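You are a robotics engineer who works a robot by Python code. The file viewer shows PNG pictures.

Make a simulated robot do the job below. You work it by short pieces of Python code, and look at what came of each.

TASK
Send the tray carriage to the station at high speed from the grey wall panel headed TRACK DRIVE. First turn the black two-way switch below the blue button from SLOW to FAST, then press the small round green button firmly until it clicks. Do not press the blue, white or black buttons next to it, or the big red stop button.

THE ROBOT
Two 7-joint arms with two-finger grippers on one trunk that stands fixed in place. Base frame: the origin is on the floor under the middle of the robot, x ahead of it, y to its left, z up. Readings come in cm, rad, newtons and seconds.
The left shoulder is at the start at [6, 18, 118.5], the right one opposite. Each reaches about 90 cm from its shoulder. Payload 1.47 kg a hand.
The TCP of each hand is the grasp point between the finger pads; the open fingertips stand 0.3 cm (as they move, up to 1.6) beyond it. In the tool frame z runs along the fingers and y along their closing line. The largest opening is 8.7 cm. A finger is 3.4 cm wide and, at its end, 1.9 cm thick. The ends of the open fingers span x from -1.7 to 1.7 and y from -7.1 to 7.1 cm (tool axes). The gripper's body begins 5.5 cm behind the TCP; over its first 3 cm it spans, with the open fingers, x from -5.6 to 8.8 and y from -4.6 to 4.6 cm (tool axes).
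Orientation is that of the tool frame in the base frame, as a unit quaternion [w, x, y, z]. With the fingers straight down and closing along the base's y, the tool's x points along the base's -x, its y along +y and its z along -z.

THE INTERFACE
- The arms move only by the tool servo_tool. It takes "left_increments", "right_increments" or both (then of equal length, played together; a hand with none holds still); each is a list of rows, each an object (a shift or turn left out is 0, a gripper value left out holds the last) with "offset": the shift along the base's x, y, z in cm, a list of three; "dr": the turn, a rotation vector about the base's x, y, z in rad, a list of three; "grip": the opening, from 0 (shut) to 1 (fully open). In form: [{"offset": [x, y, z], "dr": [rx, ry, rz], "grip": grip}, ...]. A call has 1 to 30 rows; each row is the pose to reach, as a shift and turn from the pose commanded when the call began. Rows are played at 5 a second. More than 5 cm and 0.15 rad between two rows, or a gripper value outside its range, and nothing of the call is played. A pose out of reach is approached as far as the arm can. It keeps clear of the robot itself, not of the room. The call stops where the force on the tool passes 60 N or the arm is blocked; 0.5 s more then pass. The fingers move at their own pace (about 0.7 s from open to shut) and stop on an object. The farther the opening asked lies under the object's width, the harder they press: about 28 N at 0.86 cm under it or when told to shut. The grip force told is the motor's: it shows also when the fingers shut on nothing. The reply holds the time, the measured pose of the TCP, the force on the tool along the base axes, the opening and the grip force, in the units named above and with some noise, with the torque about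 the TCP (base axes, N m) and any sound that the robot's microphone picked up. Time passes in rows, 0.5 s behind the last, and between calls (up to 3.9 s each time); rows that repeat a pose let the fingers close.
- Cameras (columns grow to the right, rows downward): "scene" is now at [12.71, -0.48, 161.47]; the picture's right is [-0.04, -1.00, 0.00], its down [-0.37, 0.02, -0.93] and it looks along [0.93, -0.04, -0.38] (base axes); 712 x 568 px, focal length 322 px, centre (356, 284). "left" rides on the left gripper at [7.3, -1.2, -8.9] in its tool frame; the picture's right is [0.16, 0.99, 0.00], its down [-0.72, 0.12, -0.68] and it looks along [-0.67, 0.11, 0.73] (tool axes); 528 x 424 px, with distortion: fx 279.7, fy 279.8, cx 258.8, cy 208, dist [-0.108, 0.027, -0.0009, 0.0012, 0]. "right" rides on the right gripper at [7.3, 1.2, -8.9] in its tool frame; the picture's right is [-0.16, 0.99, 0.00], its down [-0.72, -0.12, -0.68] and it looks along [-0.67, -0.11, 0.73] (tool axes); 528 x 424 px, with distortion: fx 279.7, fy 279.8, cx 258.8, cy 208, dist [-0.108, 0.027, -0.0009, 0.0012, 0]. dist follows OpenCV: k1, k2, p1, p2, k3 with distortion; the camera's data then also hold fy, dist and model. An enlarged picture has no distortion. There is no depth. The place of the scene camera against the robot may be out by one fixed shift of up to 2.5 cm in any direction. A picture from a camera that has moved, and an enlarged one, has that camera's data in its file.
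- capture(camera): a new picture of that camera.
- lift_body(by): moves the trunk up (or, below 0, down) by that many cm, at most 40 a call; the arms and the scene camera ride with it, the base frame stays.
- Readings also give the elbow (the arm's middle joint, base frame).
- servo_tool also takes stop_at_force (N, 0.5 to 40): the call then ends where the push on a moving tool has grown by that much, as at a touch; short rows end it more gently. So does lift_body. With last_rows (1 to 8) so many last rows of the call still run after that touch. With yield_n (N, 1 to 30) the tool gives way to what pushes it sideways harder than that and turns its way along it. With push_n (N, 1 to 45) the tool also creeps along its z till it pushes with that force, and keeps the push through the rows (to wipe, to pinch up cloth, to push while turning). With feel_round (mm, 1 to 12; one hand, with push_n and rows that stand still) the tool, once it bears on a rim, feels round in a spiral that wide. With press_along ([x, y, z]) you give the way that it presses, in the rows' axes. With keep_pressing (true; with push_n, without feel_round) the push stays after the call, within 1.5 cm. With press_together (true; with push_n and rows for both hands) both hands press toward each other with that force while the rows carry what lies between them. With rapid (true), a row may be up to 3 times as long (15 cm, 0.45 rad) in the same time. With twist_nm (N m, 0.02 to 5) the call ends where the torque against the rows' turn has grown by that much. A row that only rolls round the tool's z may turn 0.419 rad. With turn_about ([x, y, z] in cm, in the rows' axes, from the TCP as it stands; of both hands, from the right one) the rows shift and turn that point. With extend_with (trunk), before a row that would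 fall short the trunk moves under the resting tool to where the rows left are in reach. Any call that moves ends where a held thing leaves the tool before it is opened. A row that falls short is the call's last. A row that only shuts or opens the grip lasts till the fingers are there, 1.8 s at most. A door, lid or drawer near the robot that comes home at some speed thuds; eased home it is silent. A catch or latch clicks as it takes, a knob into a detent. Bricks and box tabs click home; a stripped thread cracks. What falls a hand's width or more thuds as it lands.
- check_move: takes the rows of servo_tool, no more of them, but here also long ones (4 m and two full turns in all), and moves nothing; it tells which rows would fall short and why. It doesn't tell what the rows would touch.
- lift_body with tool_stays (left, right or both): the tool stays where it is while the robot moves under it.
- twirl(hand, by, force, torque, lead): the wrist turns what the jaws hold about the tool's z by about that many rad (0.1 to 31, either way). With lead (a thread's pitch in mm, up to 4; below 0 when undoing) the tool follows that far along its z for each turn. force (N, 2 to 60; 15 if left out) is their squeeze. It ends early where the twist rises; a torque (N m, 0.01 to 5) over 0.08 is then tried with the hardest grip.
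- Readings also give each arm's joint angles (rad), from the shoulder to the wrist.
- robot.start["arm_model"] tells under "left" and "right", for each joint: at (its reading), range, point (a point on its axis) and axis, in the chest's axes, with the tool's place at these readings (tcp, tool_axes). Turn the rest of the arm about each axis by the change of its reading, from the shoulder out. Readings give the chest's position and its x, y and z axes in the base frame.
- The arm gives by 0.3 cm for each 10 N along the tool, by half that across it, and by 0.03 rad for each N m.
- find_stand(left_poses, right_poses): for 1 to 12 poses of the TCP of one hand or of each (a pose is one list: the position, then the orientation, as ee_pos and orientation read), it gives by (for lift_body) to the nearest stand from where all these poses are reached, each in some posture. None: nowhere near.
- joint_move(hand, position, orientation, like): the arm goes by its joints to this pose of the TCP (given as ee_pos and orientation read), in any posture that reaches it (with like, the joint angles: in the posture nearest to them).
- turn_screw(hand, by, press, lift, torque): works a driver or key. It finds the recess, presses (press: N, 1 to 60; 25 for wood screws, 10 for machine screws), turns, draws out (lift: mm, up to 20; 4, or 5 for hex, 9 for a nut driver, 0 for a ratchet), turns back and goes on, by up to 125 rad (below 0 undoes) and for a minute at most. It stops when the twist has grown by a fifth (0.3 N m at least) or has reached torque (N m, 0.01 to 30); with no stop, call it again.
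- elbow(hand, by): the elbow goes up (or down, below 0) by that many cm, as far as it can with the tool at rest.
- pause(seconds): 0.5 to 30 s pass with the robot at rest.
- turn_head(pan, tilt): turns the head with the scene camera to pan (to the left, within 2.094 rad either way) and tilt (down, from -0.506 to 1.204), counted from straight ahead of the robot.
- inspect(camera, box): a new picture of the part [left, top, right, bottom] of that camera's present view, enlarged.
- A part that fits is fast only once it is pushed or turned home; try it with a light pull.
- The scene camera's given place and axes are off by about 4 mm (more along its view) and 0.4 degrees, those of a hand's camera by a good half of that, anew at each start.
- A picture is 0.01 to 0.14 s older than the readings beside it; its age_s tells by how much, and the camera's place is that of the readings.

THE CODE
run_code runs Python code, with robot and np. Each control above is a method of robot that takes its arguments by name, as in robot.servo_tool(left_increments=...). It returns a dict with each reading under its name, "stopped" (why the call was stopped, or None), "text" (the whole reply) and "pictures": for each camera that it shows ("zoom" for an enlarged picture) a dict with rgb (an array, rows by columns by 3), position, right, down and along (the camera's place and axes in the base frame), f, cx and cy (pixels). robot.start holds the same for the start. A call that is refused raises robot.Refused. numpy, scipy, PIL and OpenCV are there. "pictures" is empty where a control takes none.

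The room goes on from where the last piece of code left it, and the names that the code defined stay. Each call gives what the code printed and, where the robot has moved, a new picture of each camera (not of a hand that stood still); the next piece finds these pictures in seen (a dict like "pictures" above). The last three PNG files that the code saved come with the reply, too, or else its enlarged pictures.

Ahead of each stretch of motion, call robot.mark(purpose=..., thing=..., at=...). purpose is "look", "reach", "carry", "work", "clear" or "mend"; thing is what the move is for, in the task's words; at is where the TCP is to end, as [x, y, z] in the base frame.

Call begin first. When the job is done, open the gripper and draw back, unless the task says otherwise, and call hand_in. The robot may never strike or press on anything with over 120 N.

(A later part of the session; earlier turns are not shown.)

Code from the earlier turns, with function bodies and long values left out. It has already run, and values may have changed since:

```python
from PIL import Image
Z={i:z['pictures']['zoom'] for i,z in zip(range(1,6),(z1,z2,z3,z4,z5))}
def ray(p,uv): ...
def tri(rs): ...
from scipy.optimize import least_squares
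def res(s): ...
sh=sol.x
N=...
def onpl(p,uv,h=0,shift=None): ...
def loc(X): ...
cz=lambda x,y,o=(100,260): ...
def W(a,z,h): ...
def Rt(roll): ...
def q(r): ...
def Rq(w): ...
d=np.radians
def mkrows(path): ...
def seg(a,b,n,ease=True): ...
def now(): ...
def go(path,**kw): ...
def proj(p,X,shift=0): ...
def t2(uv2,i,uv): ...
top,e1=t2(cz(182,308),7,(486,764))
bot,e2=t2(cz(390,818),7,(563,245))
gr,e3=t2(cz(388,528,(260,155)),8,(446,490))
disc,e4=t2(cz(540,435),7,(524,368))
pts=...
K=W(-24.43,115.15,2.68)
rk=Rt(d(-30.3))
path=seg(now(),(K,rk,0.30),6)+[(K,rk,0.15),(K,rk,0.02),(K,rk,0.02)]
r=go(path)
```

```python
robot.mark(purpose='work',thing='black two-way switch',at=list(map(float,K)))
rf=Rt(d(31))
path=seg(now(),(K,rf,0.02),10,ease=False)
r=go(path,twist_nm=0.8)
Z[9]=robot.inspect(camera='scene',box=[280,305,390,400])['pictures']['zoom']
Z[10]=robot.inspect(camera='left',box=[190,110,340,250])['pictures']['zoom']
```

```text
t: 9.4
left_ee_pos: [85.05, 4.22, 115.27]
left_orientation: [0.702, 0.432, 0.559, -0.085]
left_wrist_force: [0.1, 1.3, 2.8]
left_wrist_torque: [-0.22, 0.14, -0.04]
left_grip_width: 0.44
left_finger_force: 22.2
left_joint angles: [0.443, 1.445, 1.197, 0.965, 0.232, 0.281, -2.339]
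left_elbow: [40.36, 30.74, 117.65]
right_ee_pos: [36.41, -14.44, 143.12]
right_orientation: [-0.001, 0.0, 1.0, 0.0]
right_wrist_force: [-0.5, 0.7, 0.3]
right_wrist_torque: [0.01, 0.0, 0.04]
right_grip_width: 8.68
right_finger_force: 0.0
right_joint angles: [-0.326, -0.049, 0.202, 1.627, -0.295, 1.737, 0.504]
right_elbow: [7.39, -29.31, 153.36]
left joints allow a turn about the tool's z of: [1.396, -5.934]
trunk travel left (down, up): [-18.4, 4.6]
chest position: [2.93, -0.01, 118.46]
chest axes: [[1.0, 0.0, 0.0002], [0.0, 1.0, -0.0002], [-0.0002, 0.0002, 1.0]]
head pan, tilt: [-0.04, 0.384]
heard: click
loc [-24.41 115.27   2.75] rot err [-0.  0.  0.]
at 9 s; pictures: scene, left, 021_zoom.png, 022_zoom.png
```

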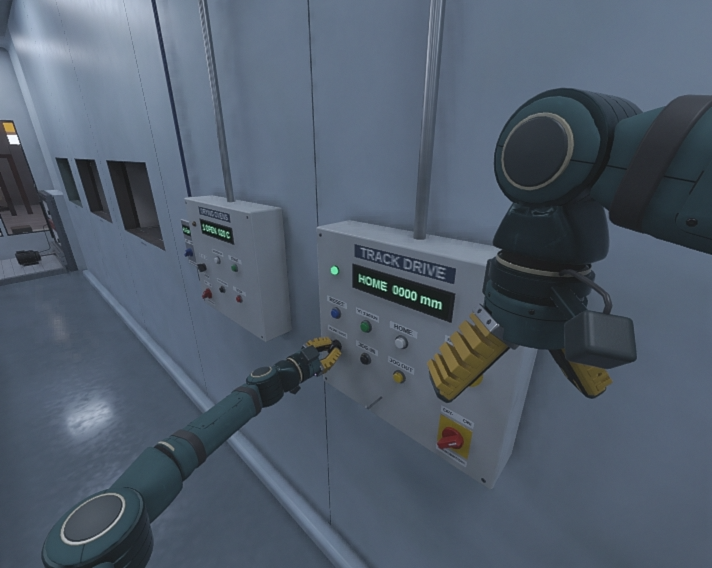

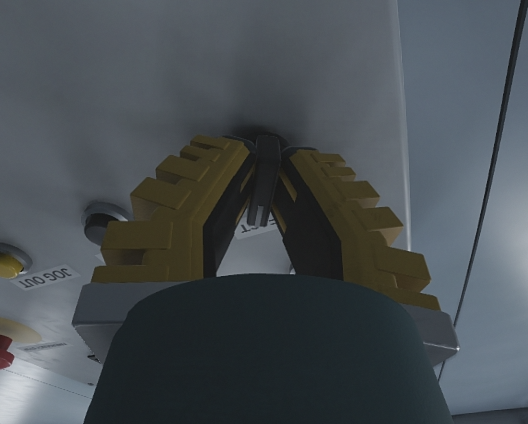

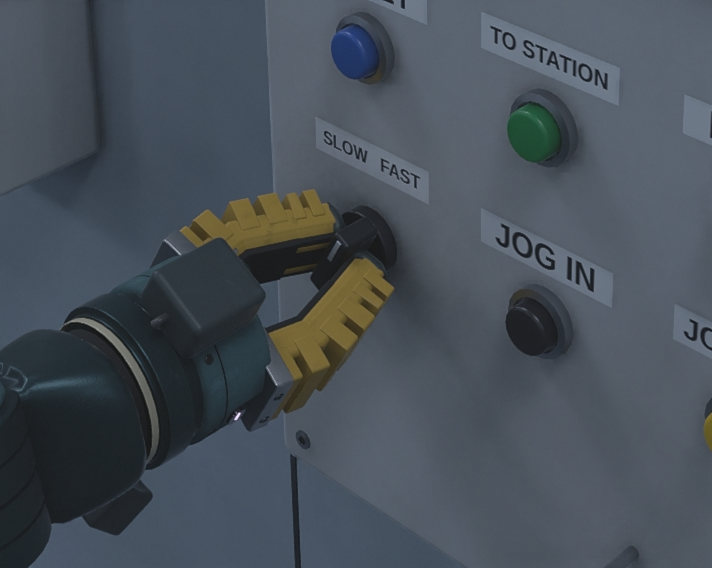

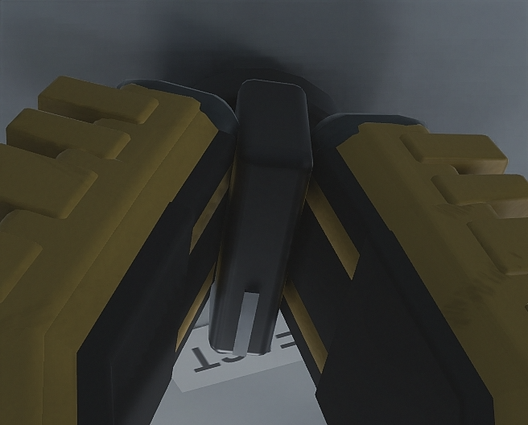

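```python
back=W(-24.43,115.15,6.0)
robot.mark(purpose='clear',thing='black two-way switch',at=list(map(float,back)))
path=[(K,rf,0.28),(W(-24.43,115.15,3.2),rf,0.28),(W(-24.43,115.15,4.5),rf,0.28),(back,rf,0.28)]
r=go(path)
if r['stopped'] is None:
    G0=W(-14.28,124.75,4.6)
    robot.mark(purpose='reach',thing='small round green button',at=list(map(float,G0)))
    n=8;path=[]
    for i in range(1,n+1):
        t=i/n;s=t*t*(3-2*t)
        pp=(1-s)**2*back+2*s*(1-s)*W(-15.5,123.6,8.0)+s*s*G0
        path.append((pp,rf,max(0,0.28*(1-i/4))))
    r=go(path)
    Z[9]=robot.inspect(camera='scene',box=[300,285,410,380])['pictures']['zoom']
    Z[10]=robot.inspect(camera='left',box=[190,80,340,220])['pictures']['zoom']
```

```text
t: 11.1
left_ee_pos: [82.69, 6.33, 115.14]
left_orientation: [0.702, 0.432, 0.56, -0.085]
left_wrist_force: [-0.5, -0.2, -0.3]
left_wrist_torque: [0.01, -0.01, 0.0]
left_grip_width: 2.55
left_finger_force: 5.0
left_joint angles: [0.557, 1.419, 1.232, 1.134, 0.227, 0.223, -2.358]
left_elbow: [38.9, 34.49, 116.9]
right_ee_pos: [36.57, -14.53, 143.05]
right_orientation: [-0.001, 0.0, 1.0, 0.0]
right_wrist_force: [-0.2, 0.2, -0.2]
right_wrist_torque: [-0.05, -0.02, -0.01]
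right_grip_width: 8.68
right_finger_force: 0.2
right_joint angles: [-0.326, -0.049, 0.202, 1.627, -0.295, 1.737, 0.504]
right_elbow: [7.39, -29.31, 153.36]
left joints allow a turn about the tool's z of: [1.571, -5.934]
trunk travel left (down, up): [-18.4, 4.6]
chest position: [3.0, -0.04, 118.54]
chest axes: [[1.0, 0.0, 0.0], [0.0, 1.0, 0.0001], [0.0, -0.0001, 1.0]]
head pan, tilt: [-0.04, 0.384]
loc [-24.24 115.14   5.91] rot err [-0.  0.  0.]
t: 13.0
left_ee_pos: [76.43, -1.71, 124.88]
left_orientation: [0.702, 0.432, 0.56, -0.085]
left_wrist_force: [-0.5, -0.7, -1.0]
left_wrist_torque: [-0.01, 0.02, -0.03]
left_grip_width: 0.0
left_finger_force: 18.5
left_joint angles: [0.515, 1.237, 1.257, 1.447, 0.276, -0.08, -2.236]
left_elbow: [37.87, 34.97, 123.66]
right_ee_pos: [36.57, -14.53, 143.05]
right_orientation: [-0.001, 0.0, 1.0, 0.0]
right_wrist_force: [-1.0, 0.0, 0.6]
right_wrist_torque: [0.03, 0.0, 0.0]
right_grip_width: 8.68
right_finger_force: 0.0
right_joint angles: [-0.326, -0.049, 0.204, 1.627, -0.295, 1.737, 0.504]
right_elbow: [7.39, -29.31, 153.36]
left joints allow a turn about the tool's z of: [2.793, -6.283]
trunk travel left (down, up): [-18.4, 4.6]
chest position: [3.0, -0.03, 118.54]
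chest axes: [[1.0, 0.0, 0.0], [0.0, 1.0, 0.0], [0.0, 0.0, 1.0]]
head pan, tilt: [-0.04, 0.384]
loc [-14.13 124.88   4.7 ] rot err [-0.  0.  0.]
at 13 s; pictures: scene, left, 026_zoom.png, 027_zoom.png
```

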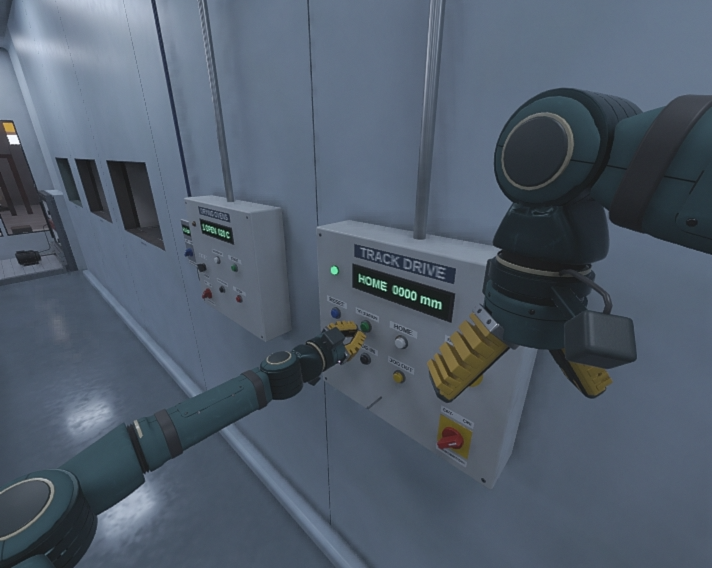

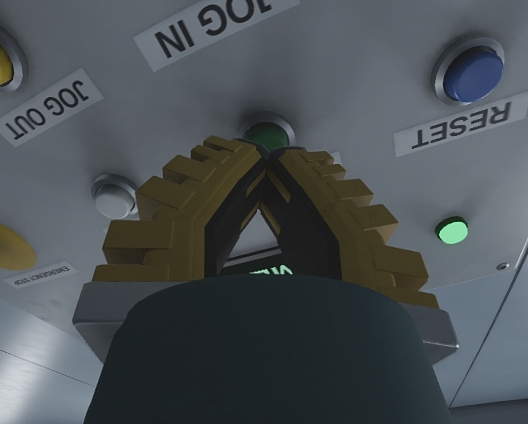

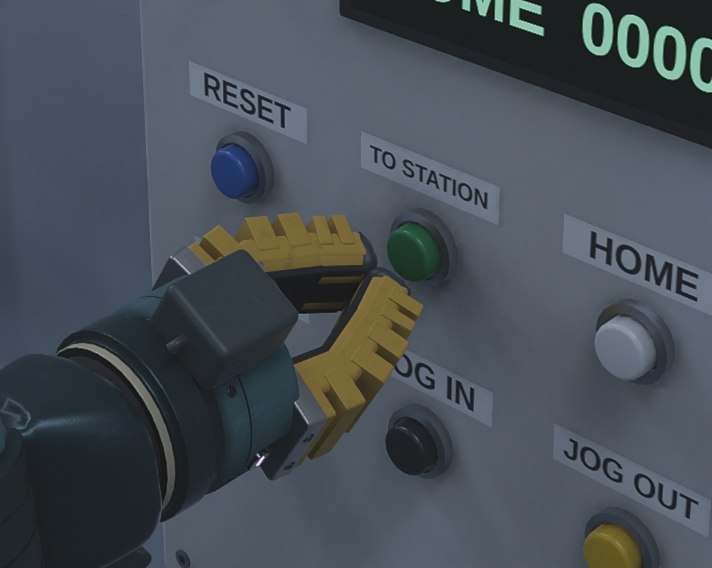

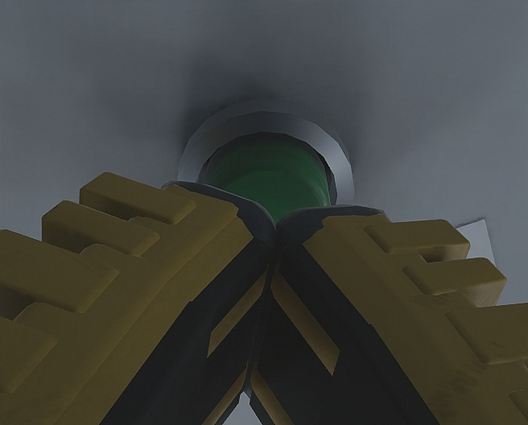

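```python
print(r['pictures'].keys())
pr=robot.capture(camera='right')['pictures']['right']
print(proj(pr,W(-24.43,115.2,2.6)))
Image.fromarray(pr['rgb']).resize((1056,848)).save('r.png')
print(proj(Z[10],gr), loc(onpl(Z[10],(266,181),0.45)))
```

```text
dict_keys([])
[375.31 267.4 ]
[251.02 219.81] [-14.62 124.64   0.45]
at 13 s; pictures: r.png
```

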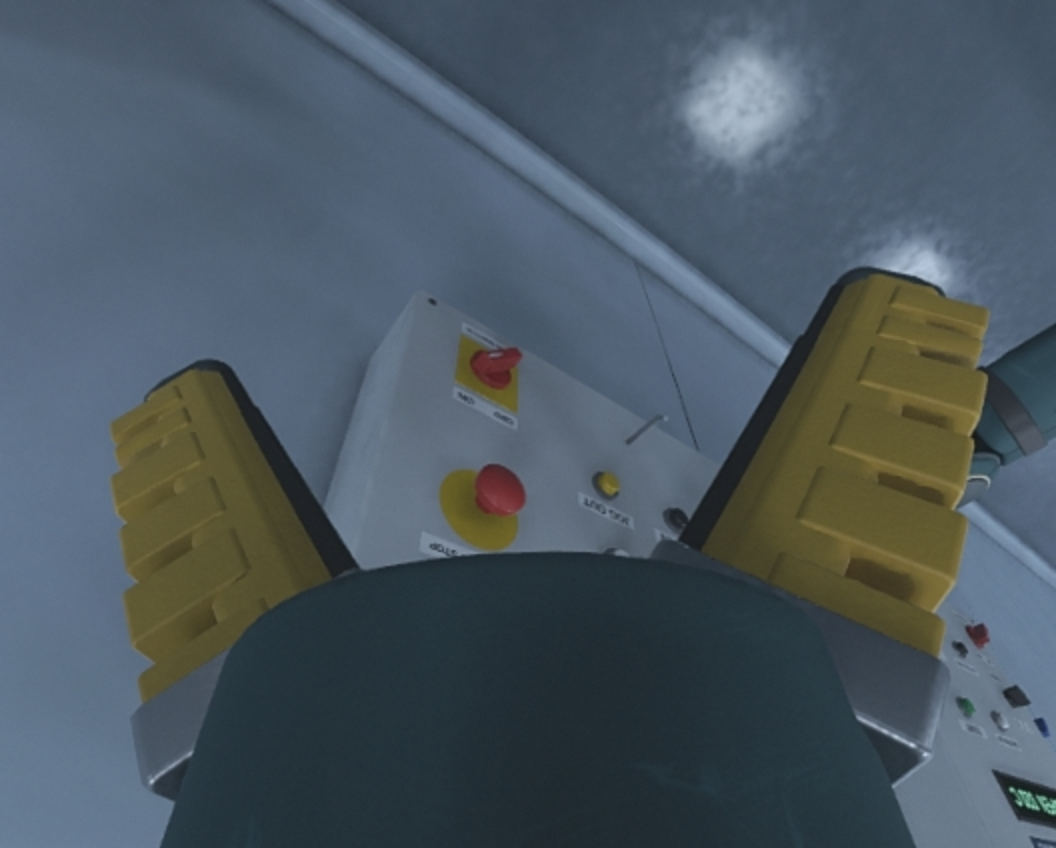

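```python
ga,gz=-14.52,124.64
robot.mark(purpose='work',thing='small round green button',at=list(map(float,W(ga,gz,2.1))))
hs=[4.1,3.6,3.2,2.9]+list(np.arange(2.7,1.05,-0.16))
r=go([(W(ga,gz,h),rf,0) for h in hs],stop_at_force=18)
print('STOP',r['stopped'],'push',-np.array(r['left_wrist_force'])@N)
if 'click' in r['text']:
    Z[9]=robot.inspect(camera='scene',box=[315,235,475,385])['pictures']['zoom']
    out=W(ga,gz,7.0)
    robot.mark(purpose='clear',thing='small round green button',at=list(map(float,out)))
    r=go(seg(now(),(out,rf,0),4))
Z[11]=robot.inspect(camera='scene',box=[315,235,475,385])['pictures']['zoom']
```

```text
t: 16.6
left_ee_pos: [78.43, -3.34, 124.74]
left_orientation: [0.703, 0.431, 0.559, -0.085]
left_wrist_force: [-6.7, 3.6, 0.3]
left_wrist_torque: [0.0, -0.05, -0.06]
left_grip_width: 0.0
left_finger_force: 22.7
left_joint angles: [0.435, 1.262, 1.222, 1.33, 0.264, -0.04, -2.222]
left_elbow: [39.28, 32.33, 123.65]
right_ee_pos: [36.52, -14.42, 143.13]
right_orientation: [-0.001, 0.0, 1.0, 0.0]
right_wrist_force: [0.9, -0.7, -0.2]
right_wrist_torque: [0.01, 0.01, -0.01]
right_grip_width: 8.68
right_finger_force: 0.0
right_joint angles: [-0.326, -0.049, 0.204, 1.627, -0.295, 1.737, 0.504]
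right_elbow: [7.39, -29.31, 153.36]
left joints allow a turn about the tool's z of: [2.793, -6.283]
trunk travel left (down, up): [-18.4, 4.6]
chest position: [3.0, -0.02, 118.59]
chest axes: [[1.0, 0.0, 0.0008], [0.0, 1.0, -0.0005], [-0.0008, 0.0005, 1.0]]
head pan, tilt: [-0.04, 0.384]
heard: click
stopped in row 15 (left hand): the force on the tool changed by as much as was asked; the commanded pose now lies on the row's line, as far along as the tool got
loc [-14.38 124.74   2.13] rot err [-0.01  0.    0.  ]
STOP stopped in row 15 (left hand): the force on the tool changed by as much as was asked; the commanded pose now lies on the row's line, as far along as the tool got push 7.291944417592454
t: 17.8
left_ee_pos: [75.37, 0.23, 124.66]
left_orientation: [0.702, 0.435, 0.558, -0.087]
left_wrist_force: [0.1, -0.1, -0.1]
left_wrist_torque: [0.01, 0.02, 0.0]
left_grip_width: 0.0
left_finger_force: 18.7
left_joint angles: [0.576, 1.22, 1.274, 1.508, 0.244, -0.075, -2.206]
left_elbow: [36.75, 36.96, 123.86]
right_ee_pos: [36.54, -14.5, 143.03]
right_orientation: [-0.001, 0.0, 1.0, 0.0]
right_wrist_force: [-0.4, 0.5, 0.6]
right_wrist_torque: [0.01, 0.01, 0.0]
right_grip_width: 8.68
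right_finger_force: 0.0
right_joint angles: [-0.326, -0.049, 0.204, 1.627, -0.295, 1.737, 0.504]
right_elbow: [7.39, -29.31, 153.36]
left joints allow a turn about the tool's z of: [2.793, -6.283]
trunk travel left (down, up): [-18.4, 4.6]
chest position: [2.88, -0.05, 118.51]
chest axes: [[1.0, 0.0, 0.0001], [0.0, 1.0, -0.0001], [-0.0001, 0.0001, 1.0]]
head pan, tilt: [-0.04, 0.384]
loc [-14.76 124.66   6.81] rot err [-0.  0. -0.]
at 18 s; pictures: scene, left, 031_zoom.png, 033_zoom.png
```

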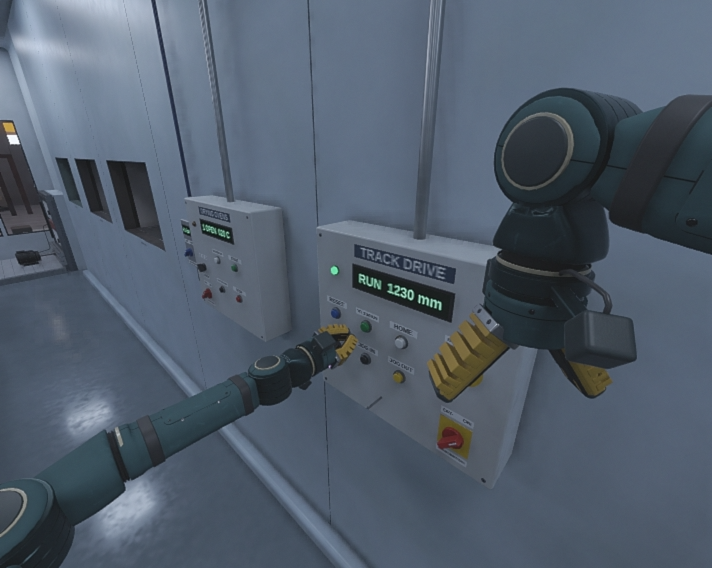

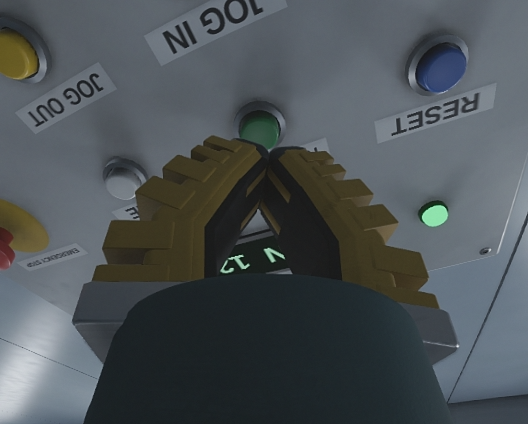

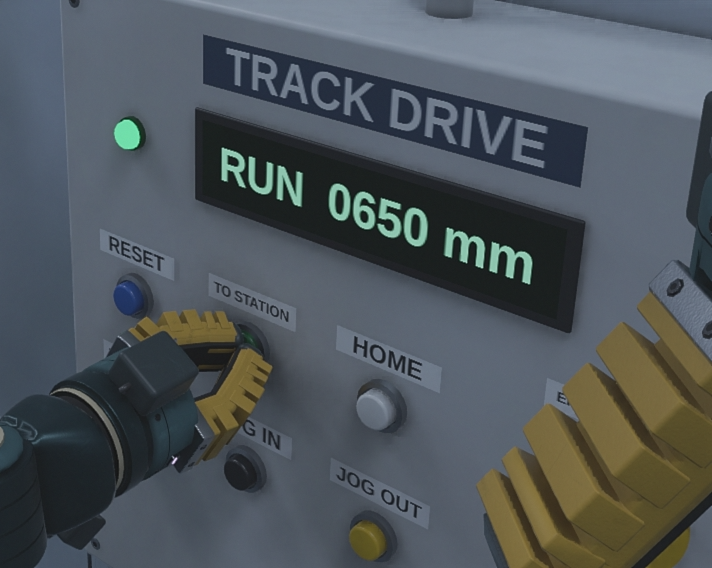

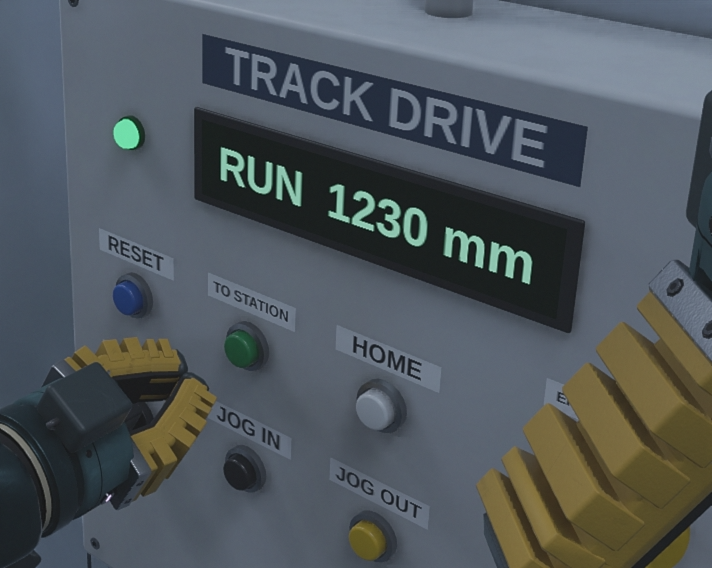

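```python
end=W(-16,124.6,22)
path=seg(now(),(end,rf,1.0),8)
ck=robot.check_move(left_increments=mkrows(path));print(ck['text'])
if ck['text'].startswith('every row'):
    robot.mark(purpose='clear',thing='TRACK DRIVE panel',at=list(map(float,end)))
    r=go(path)
Z[11]=robot.inspect(camera='scene',box=[315,235,475,385])['pictures']['zoom']
Z[12]=robot.inspect(camera='scene',box=[318,285,428,395])['pictures']['zoom']
```

```text
every row is in reach
t: 23.7
left_ee_pos: [65.67, 11.63, 124.41]
left_orientation: [0.699, 0.437, 0.56, -0.085]
left_wrist_force: [0.4, 0.8, 0.1]
left_wrist_torque: [-0.03, -0.01, 0.04]
left_grip_width: 8.71
left_finger_force: 0.1
left_joint angles: [1.009, 1.115, 1.429, 1.895, 0.195, -0.049, -2.149]
left_elbow: [26.44, 47.61, 124.13]
right_ee_pos: [36.55, -14.52, 143.02]
right_orientation: [-0.001, 0.0, 1.0, 0.0]
right_wrist_force: [0.4, 0.2, -0.2]
right_wrist_torque: [-0.02, 0.0, 0.0]
right_grip_width: 8.68
right_finger_force: 0.1
right_joint angles: [-0.326, -0.049, 0.204, 1.627, -0.295, 1.737, 0.504]
right_elbow: [7.62, -28.93, 153.33]
left joints allow a turn about the tool's z of: [2.618, -6.283]
trunk travel left (down, up): [-18.4, 4.6]
chest position: [2.89, -0.06, 118.51]
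chest axes: [[1.0, 0.0, 0.0], [0.0, 1.0, 0.0], [0.0, 0.0, 1.0]]
head pan, tilt: [-0.04, 0.384]
loc [-16.02 124.41  21.73] rot err [ 0.01  0.01 -0.  ]
at 24 s; pictures: scene, left, 037_zoom.png, 038_zoom.png
```

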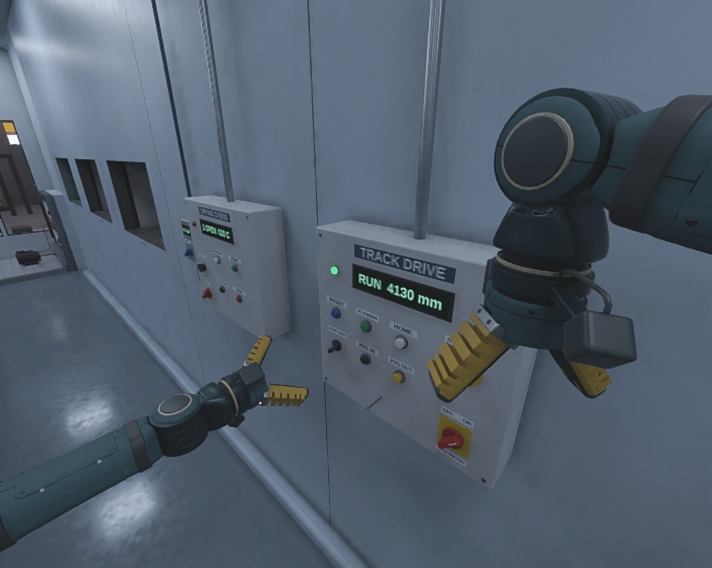

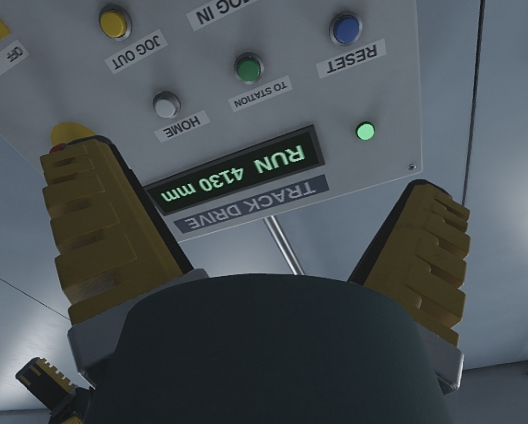

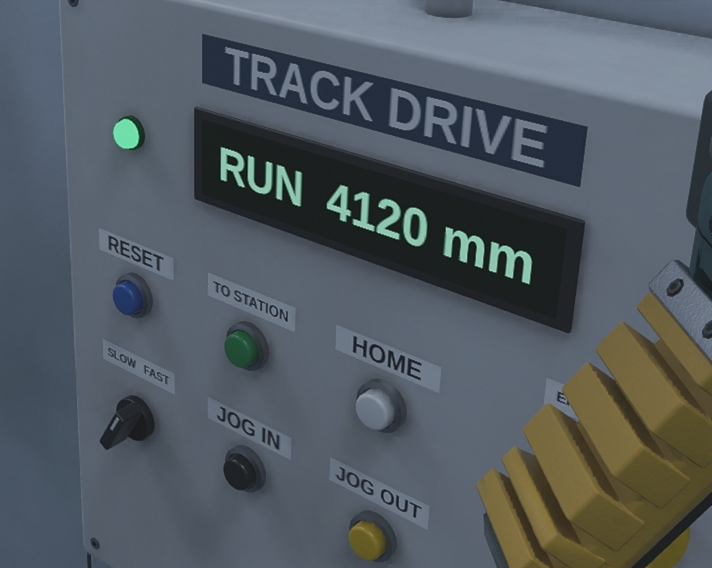

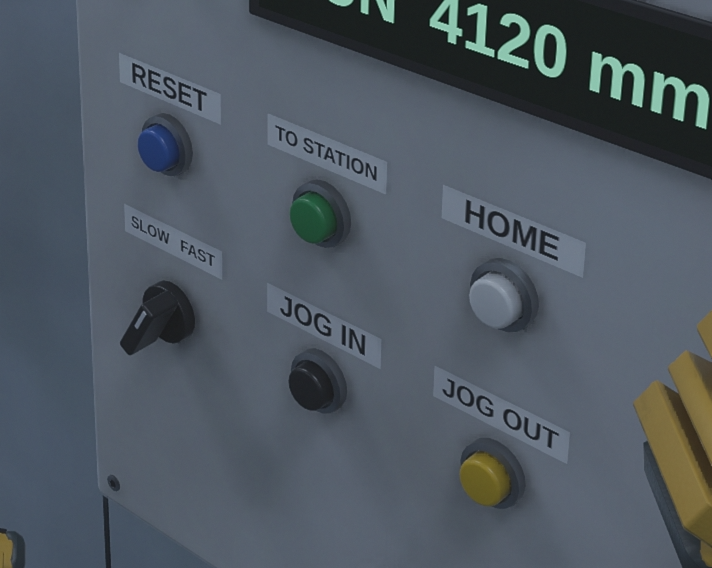

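```python
Z[11]=robot.inspect(camera='scene',box=[315,235,475,385])['pictures']['zoom']
```

```text
at 25 s; pictures: 040_zoom.png
```

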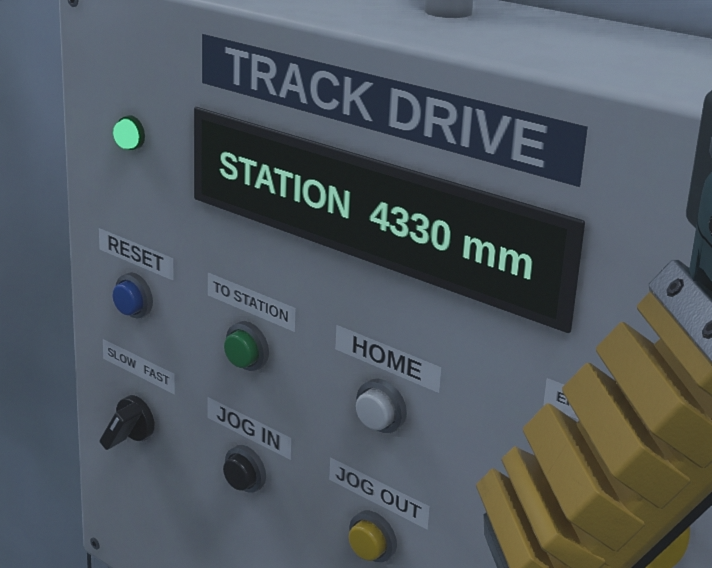

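Request:
hand_in()

```text
Handed in.
```

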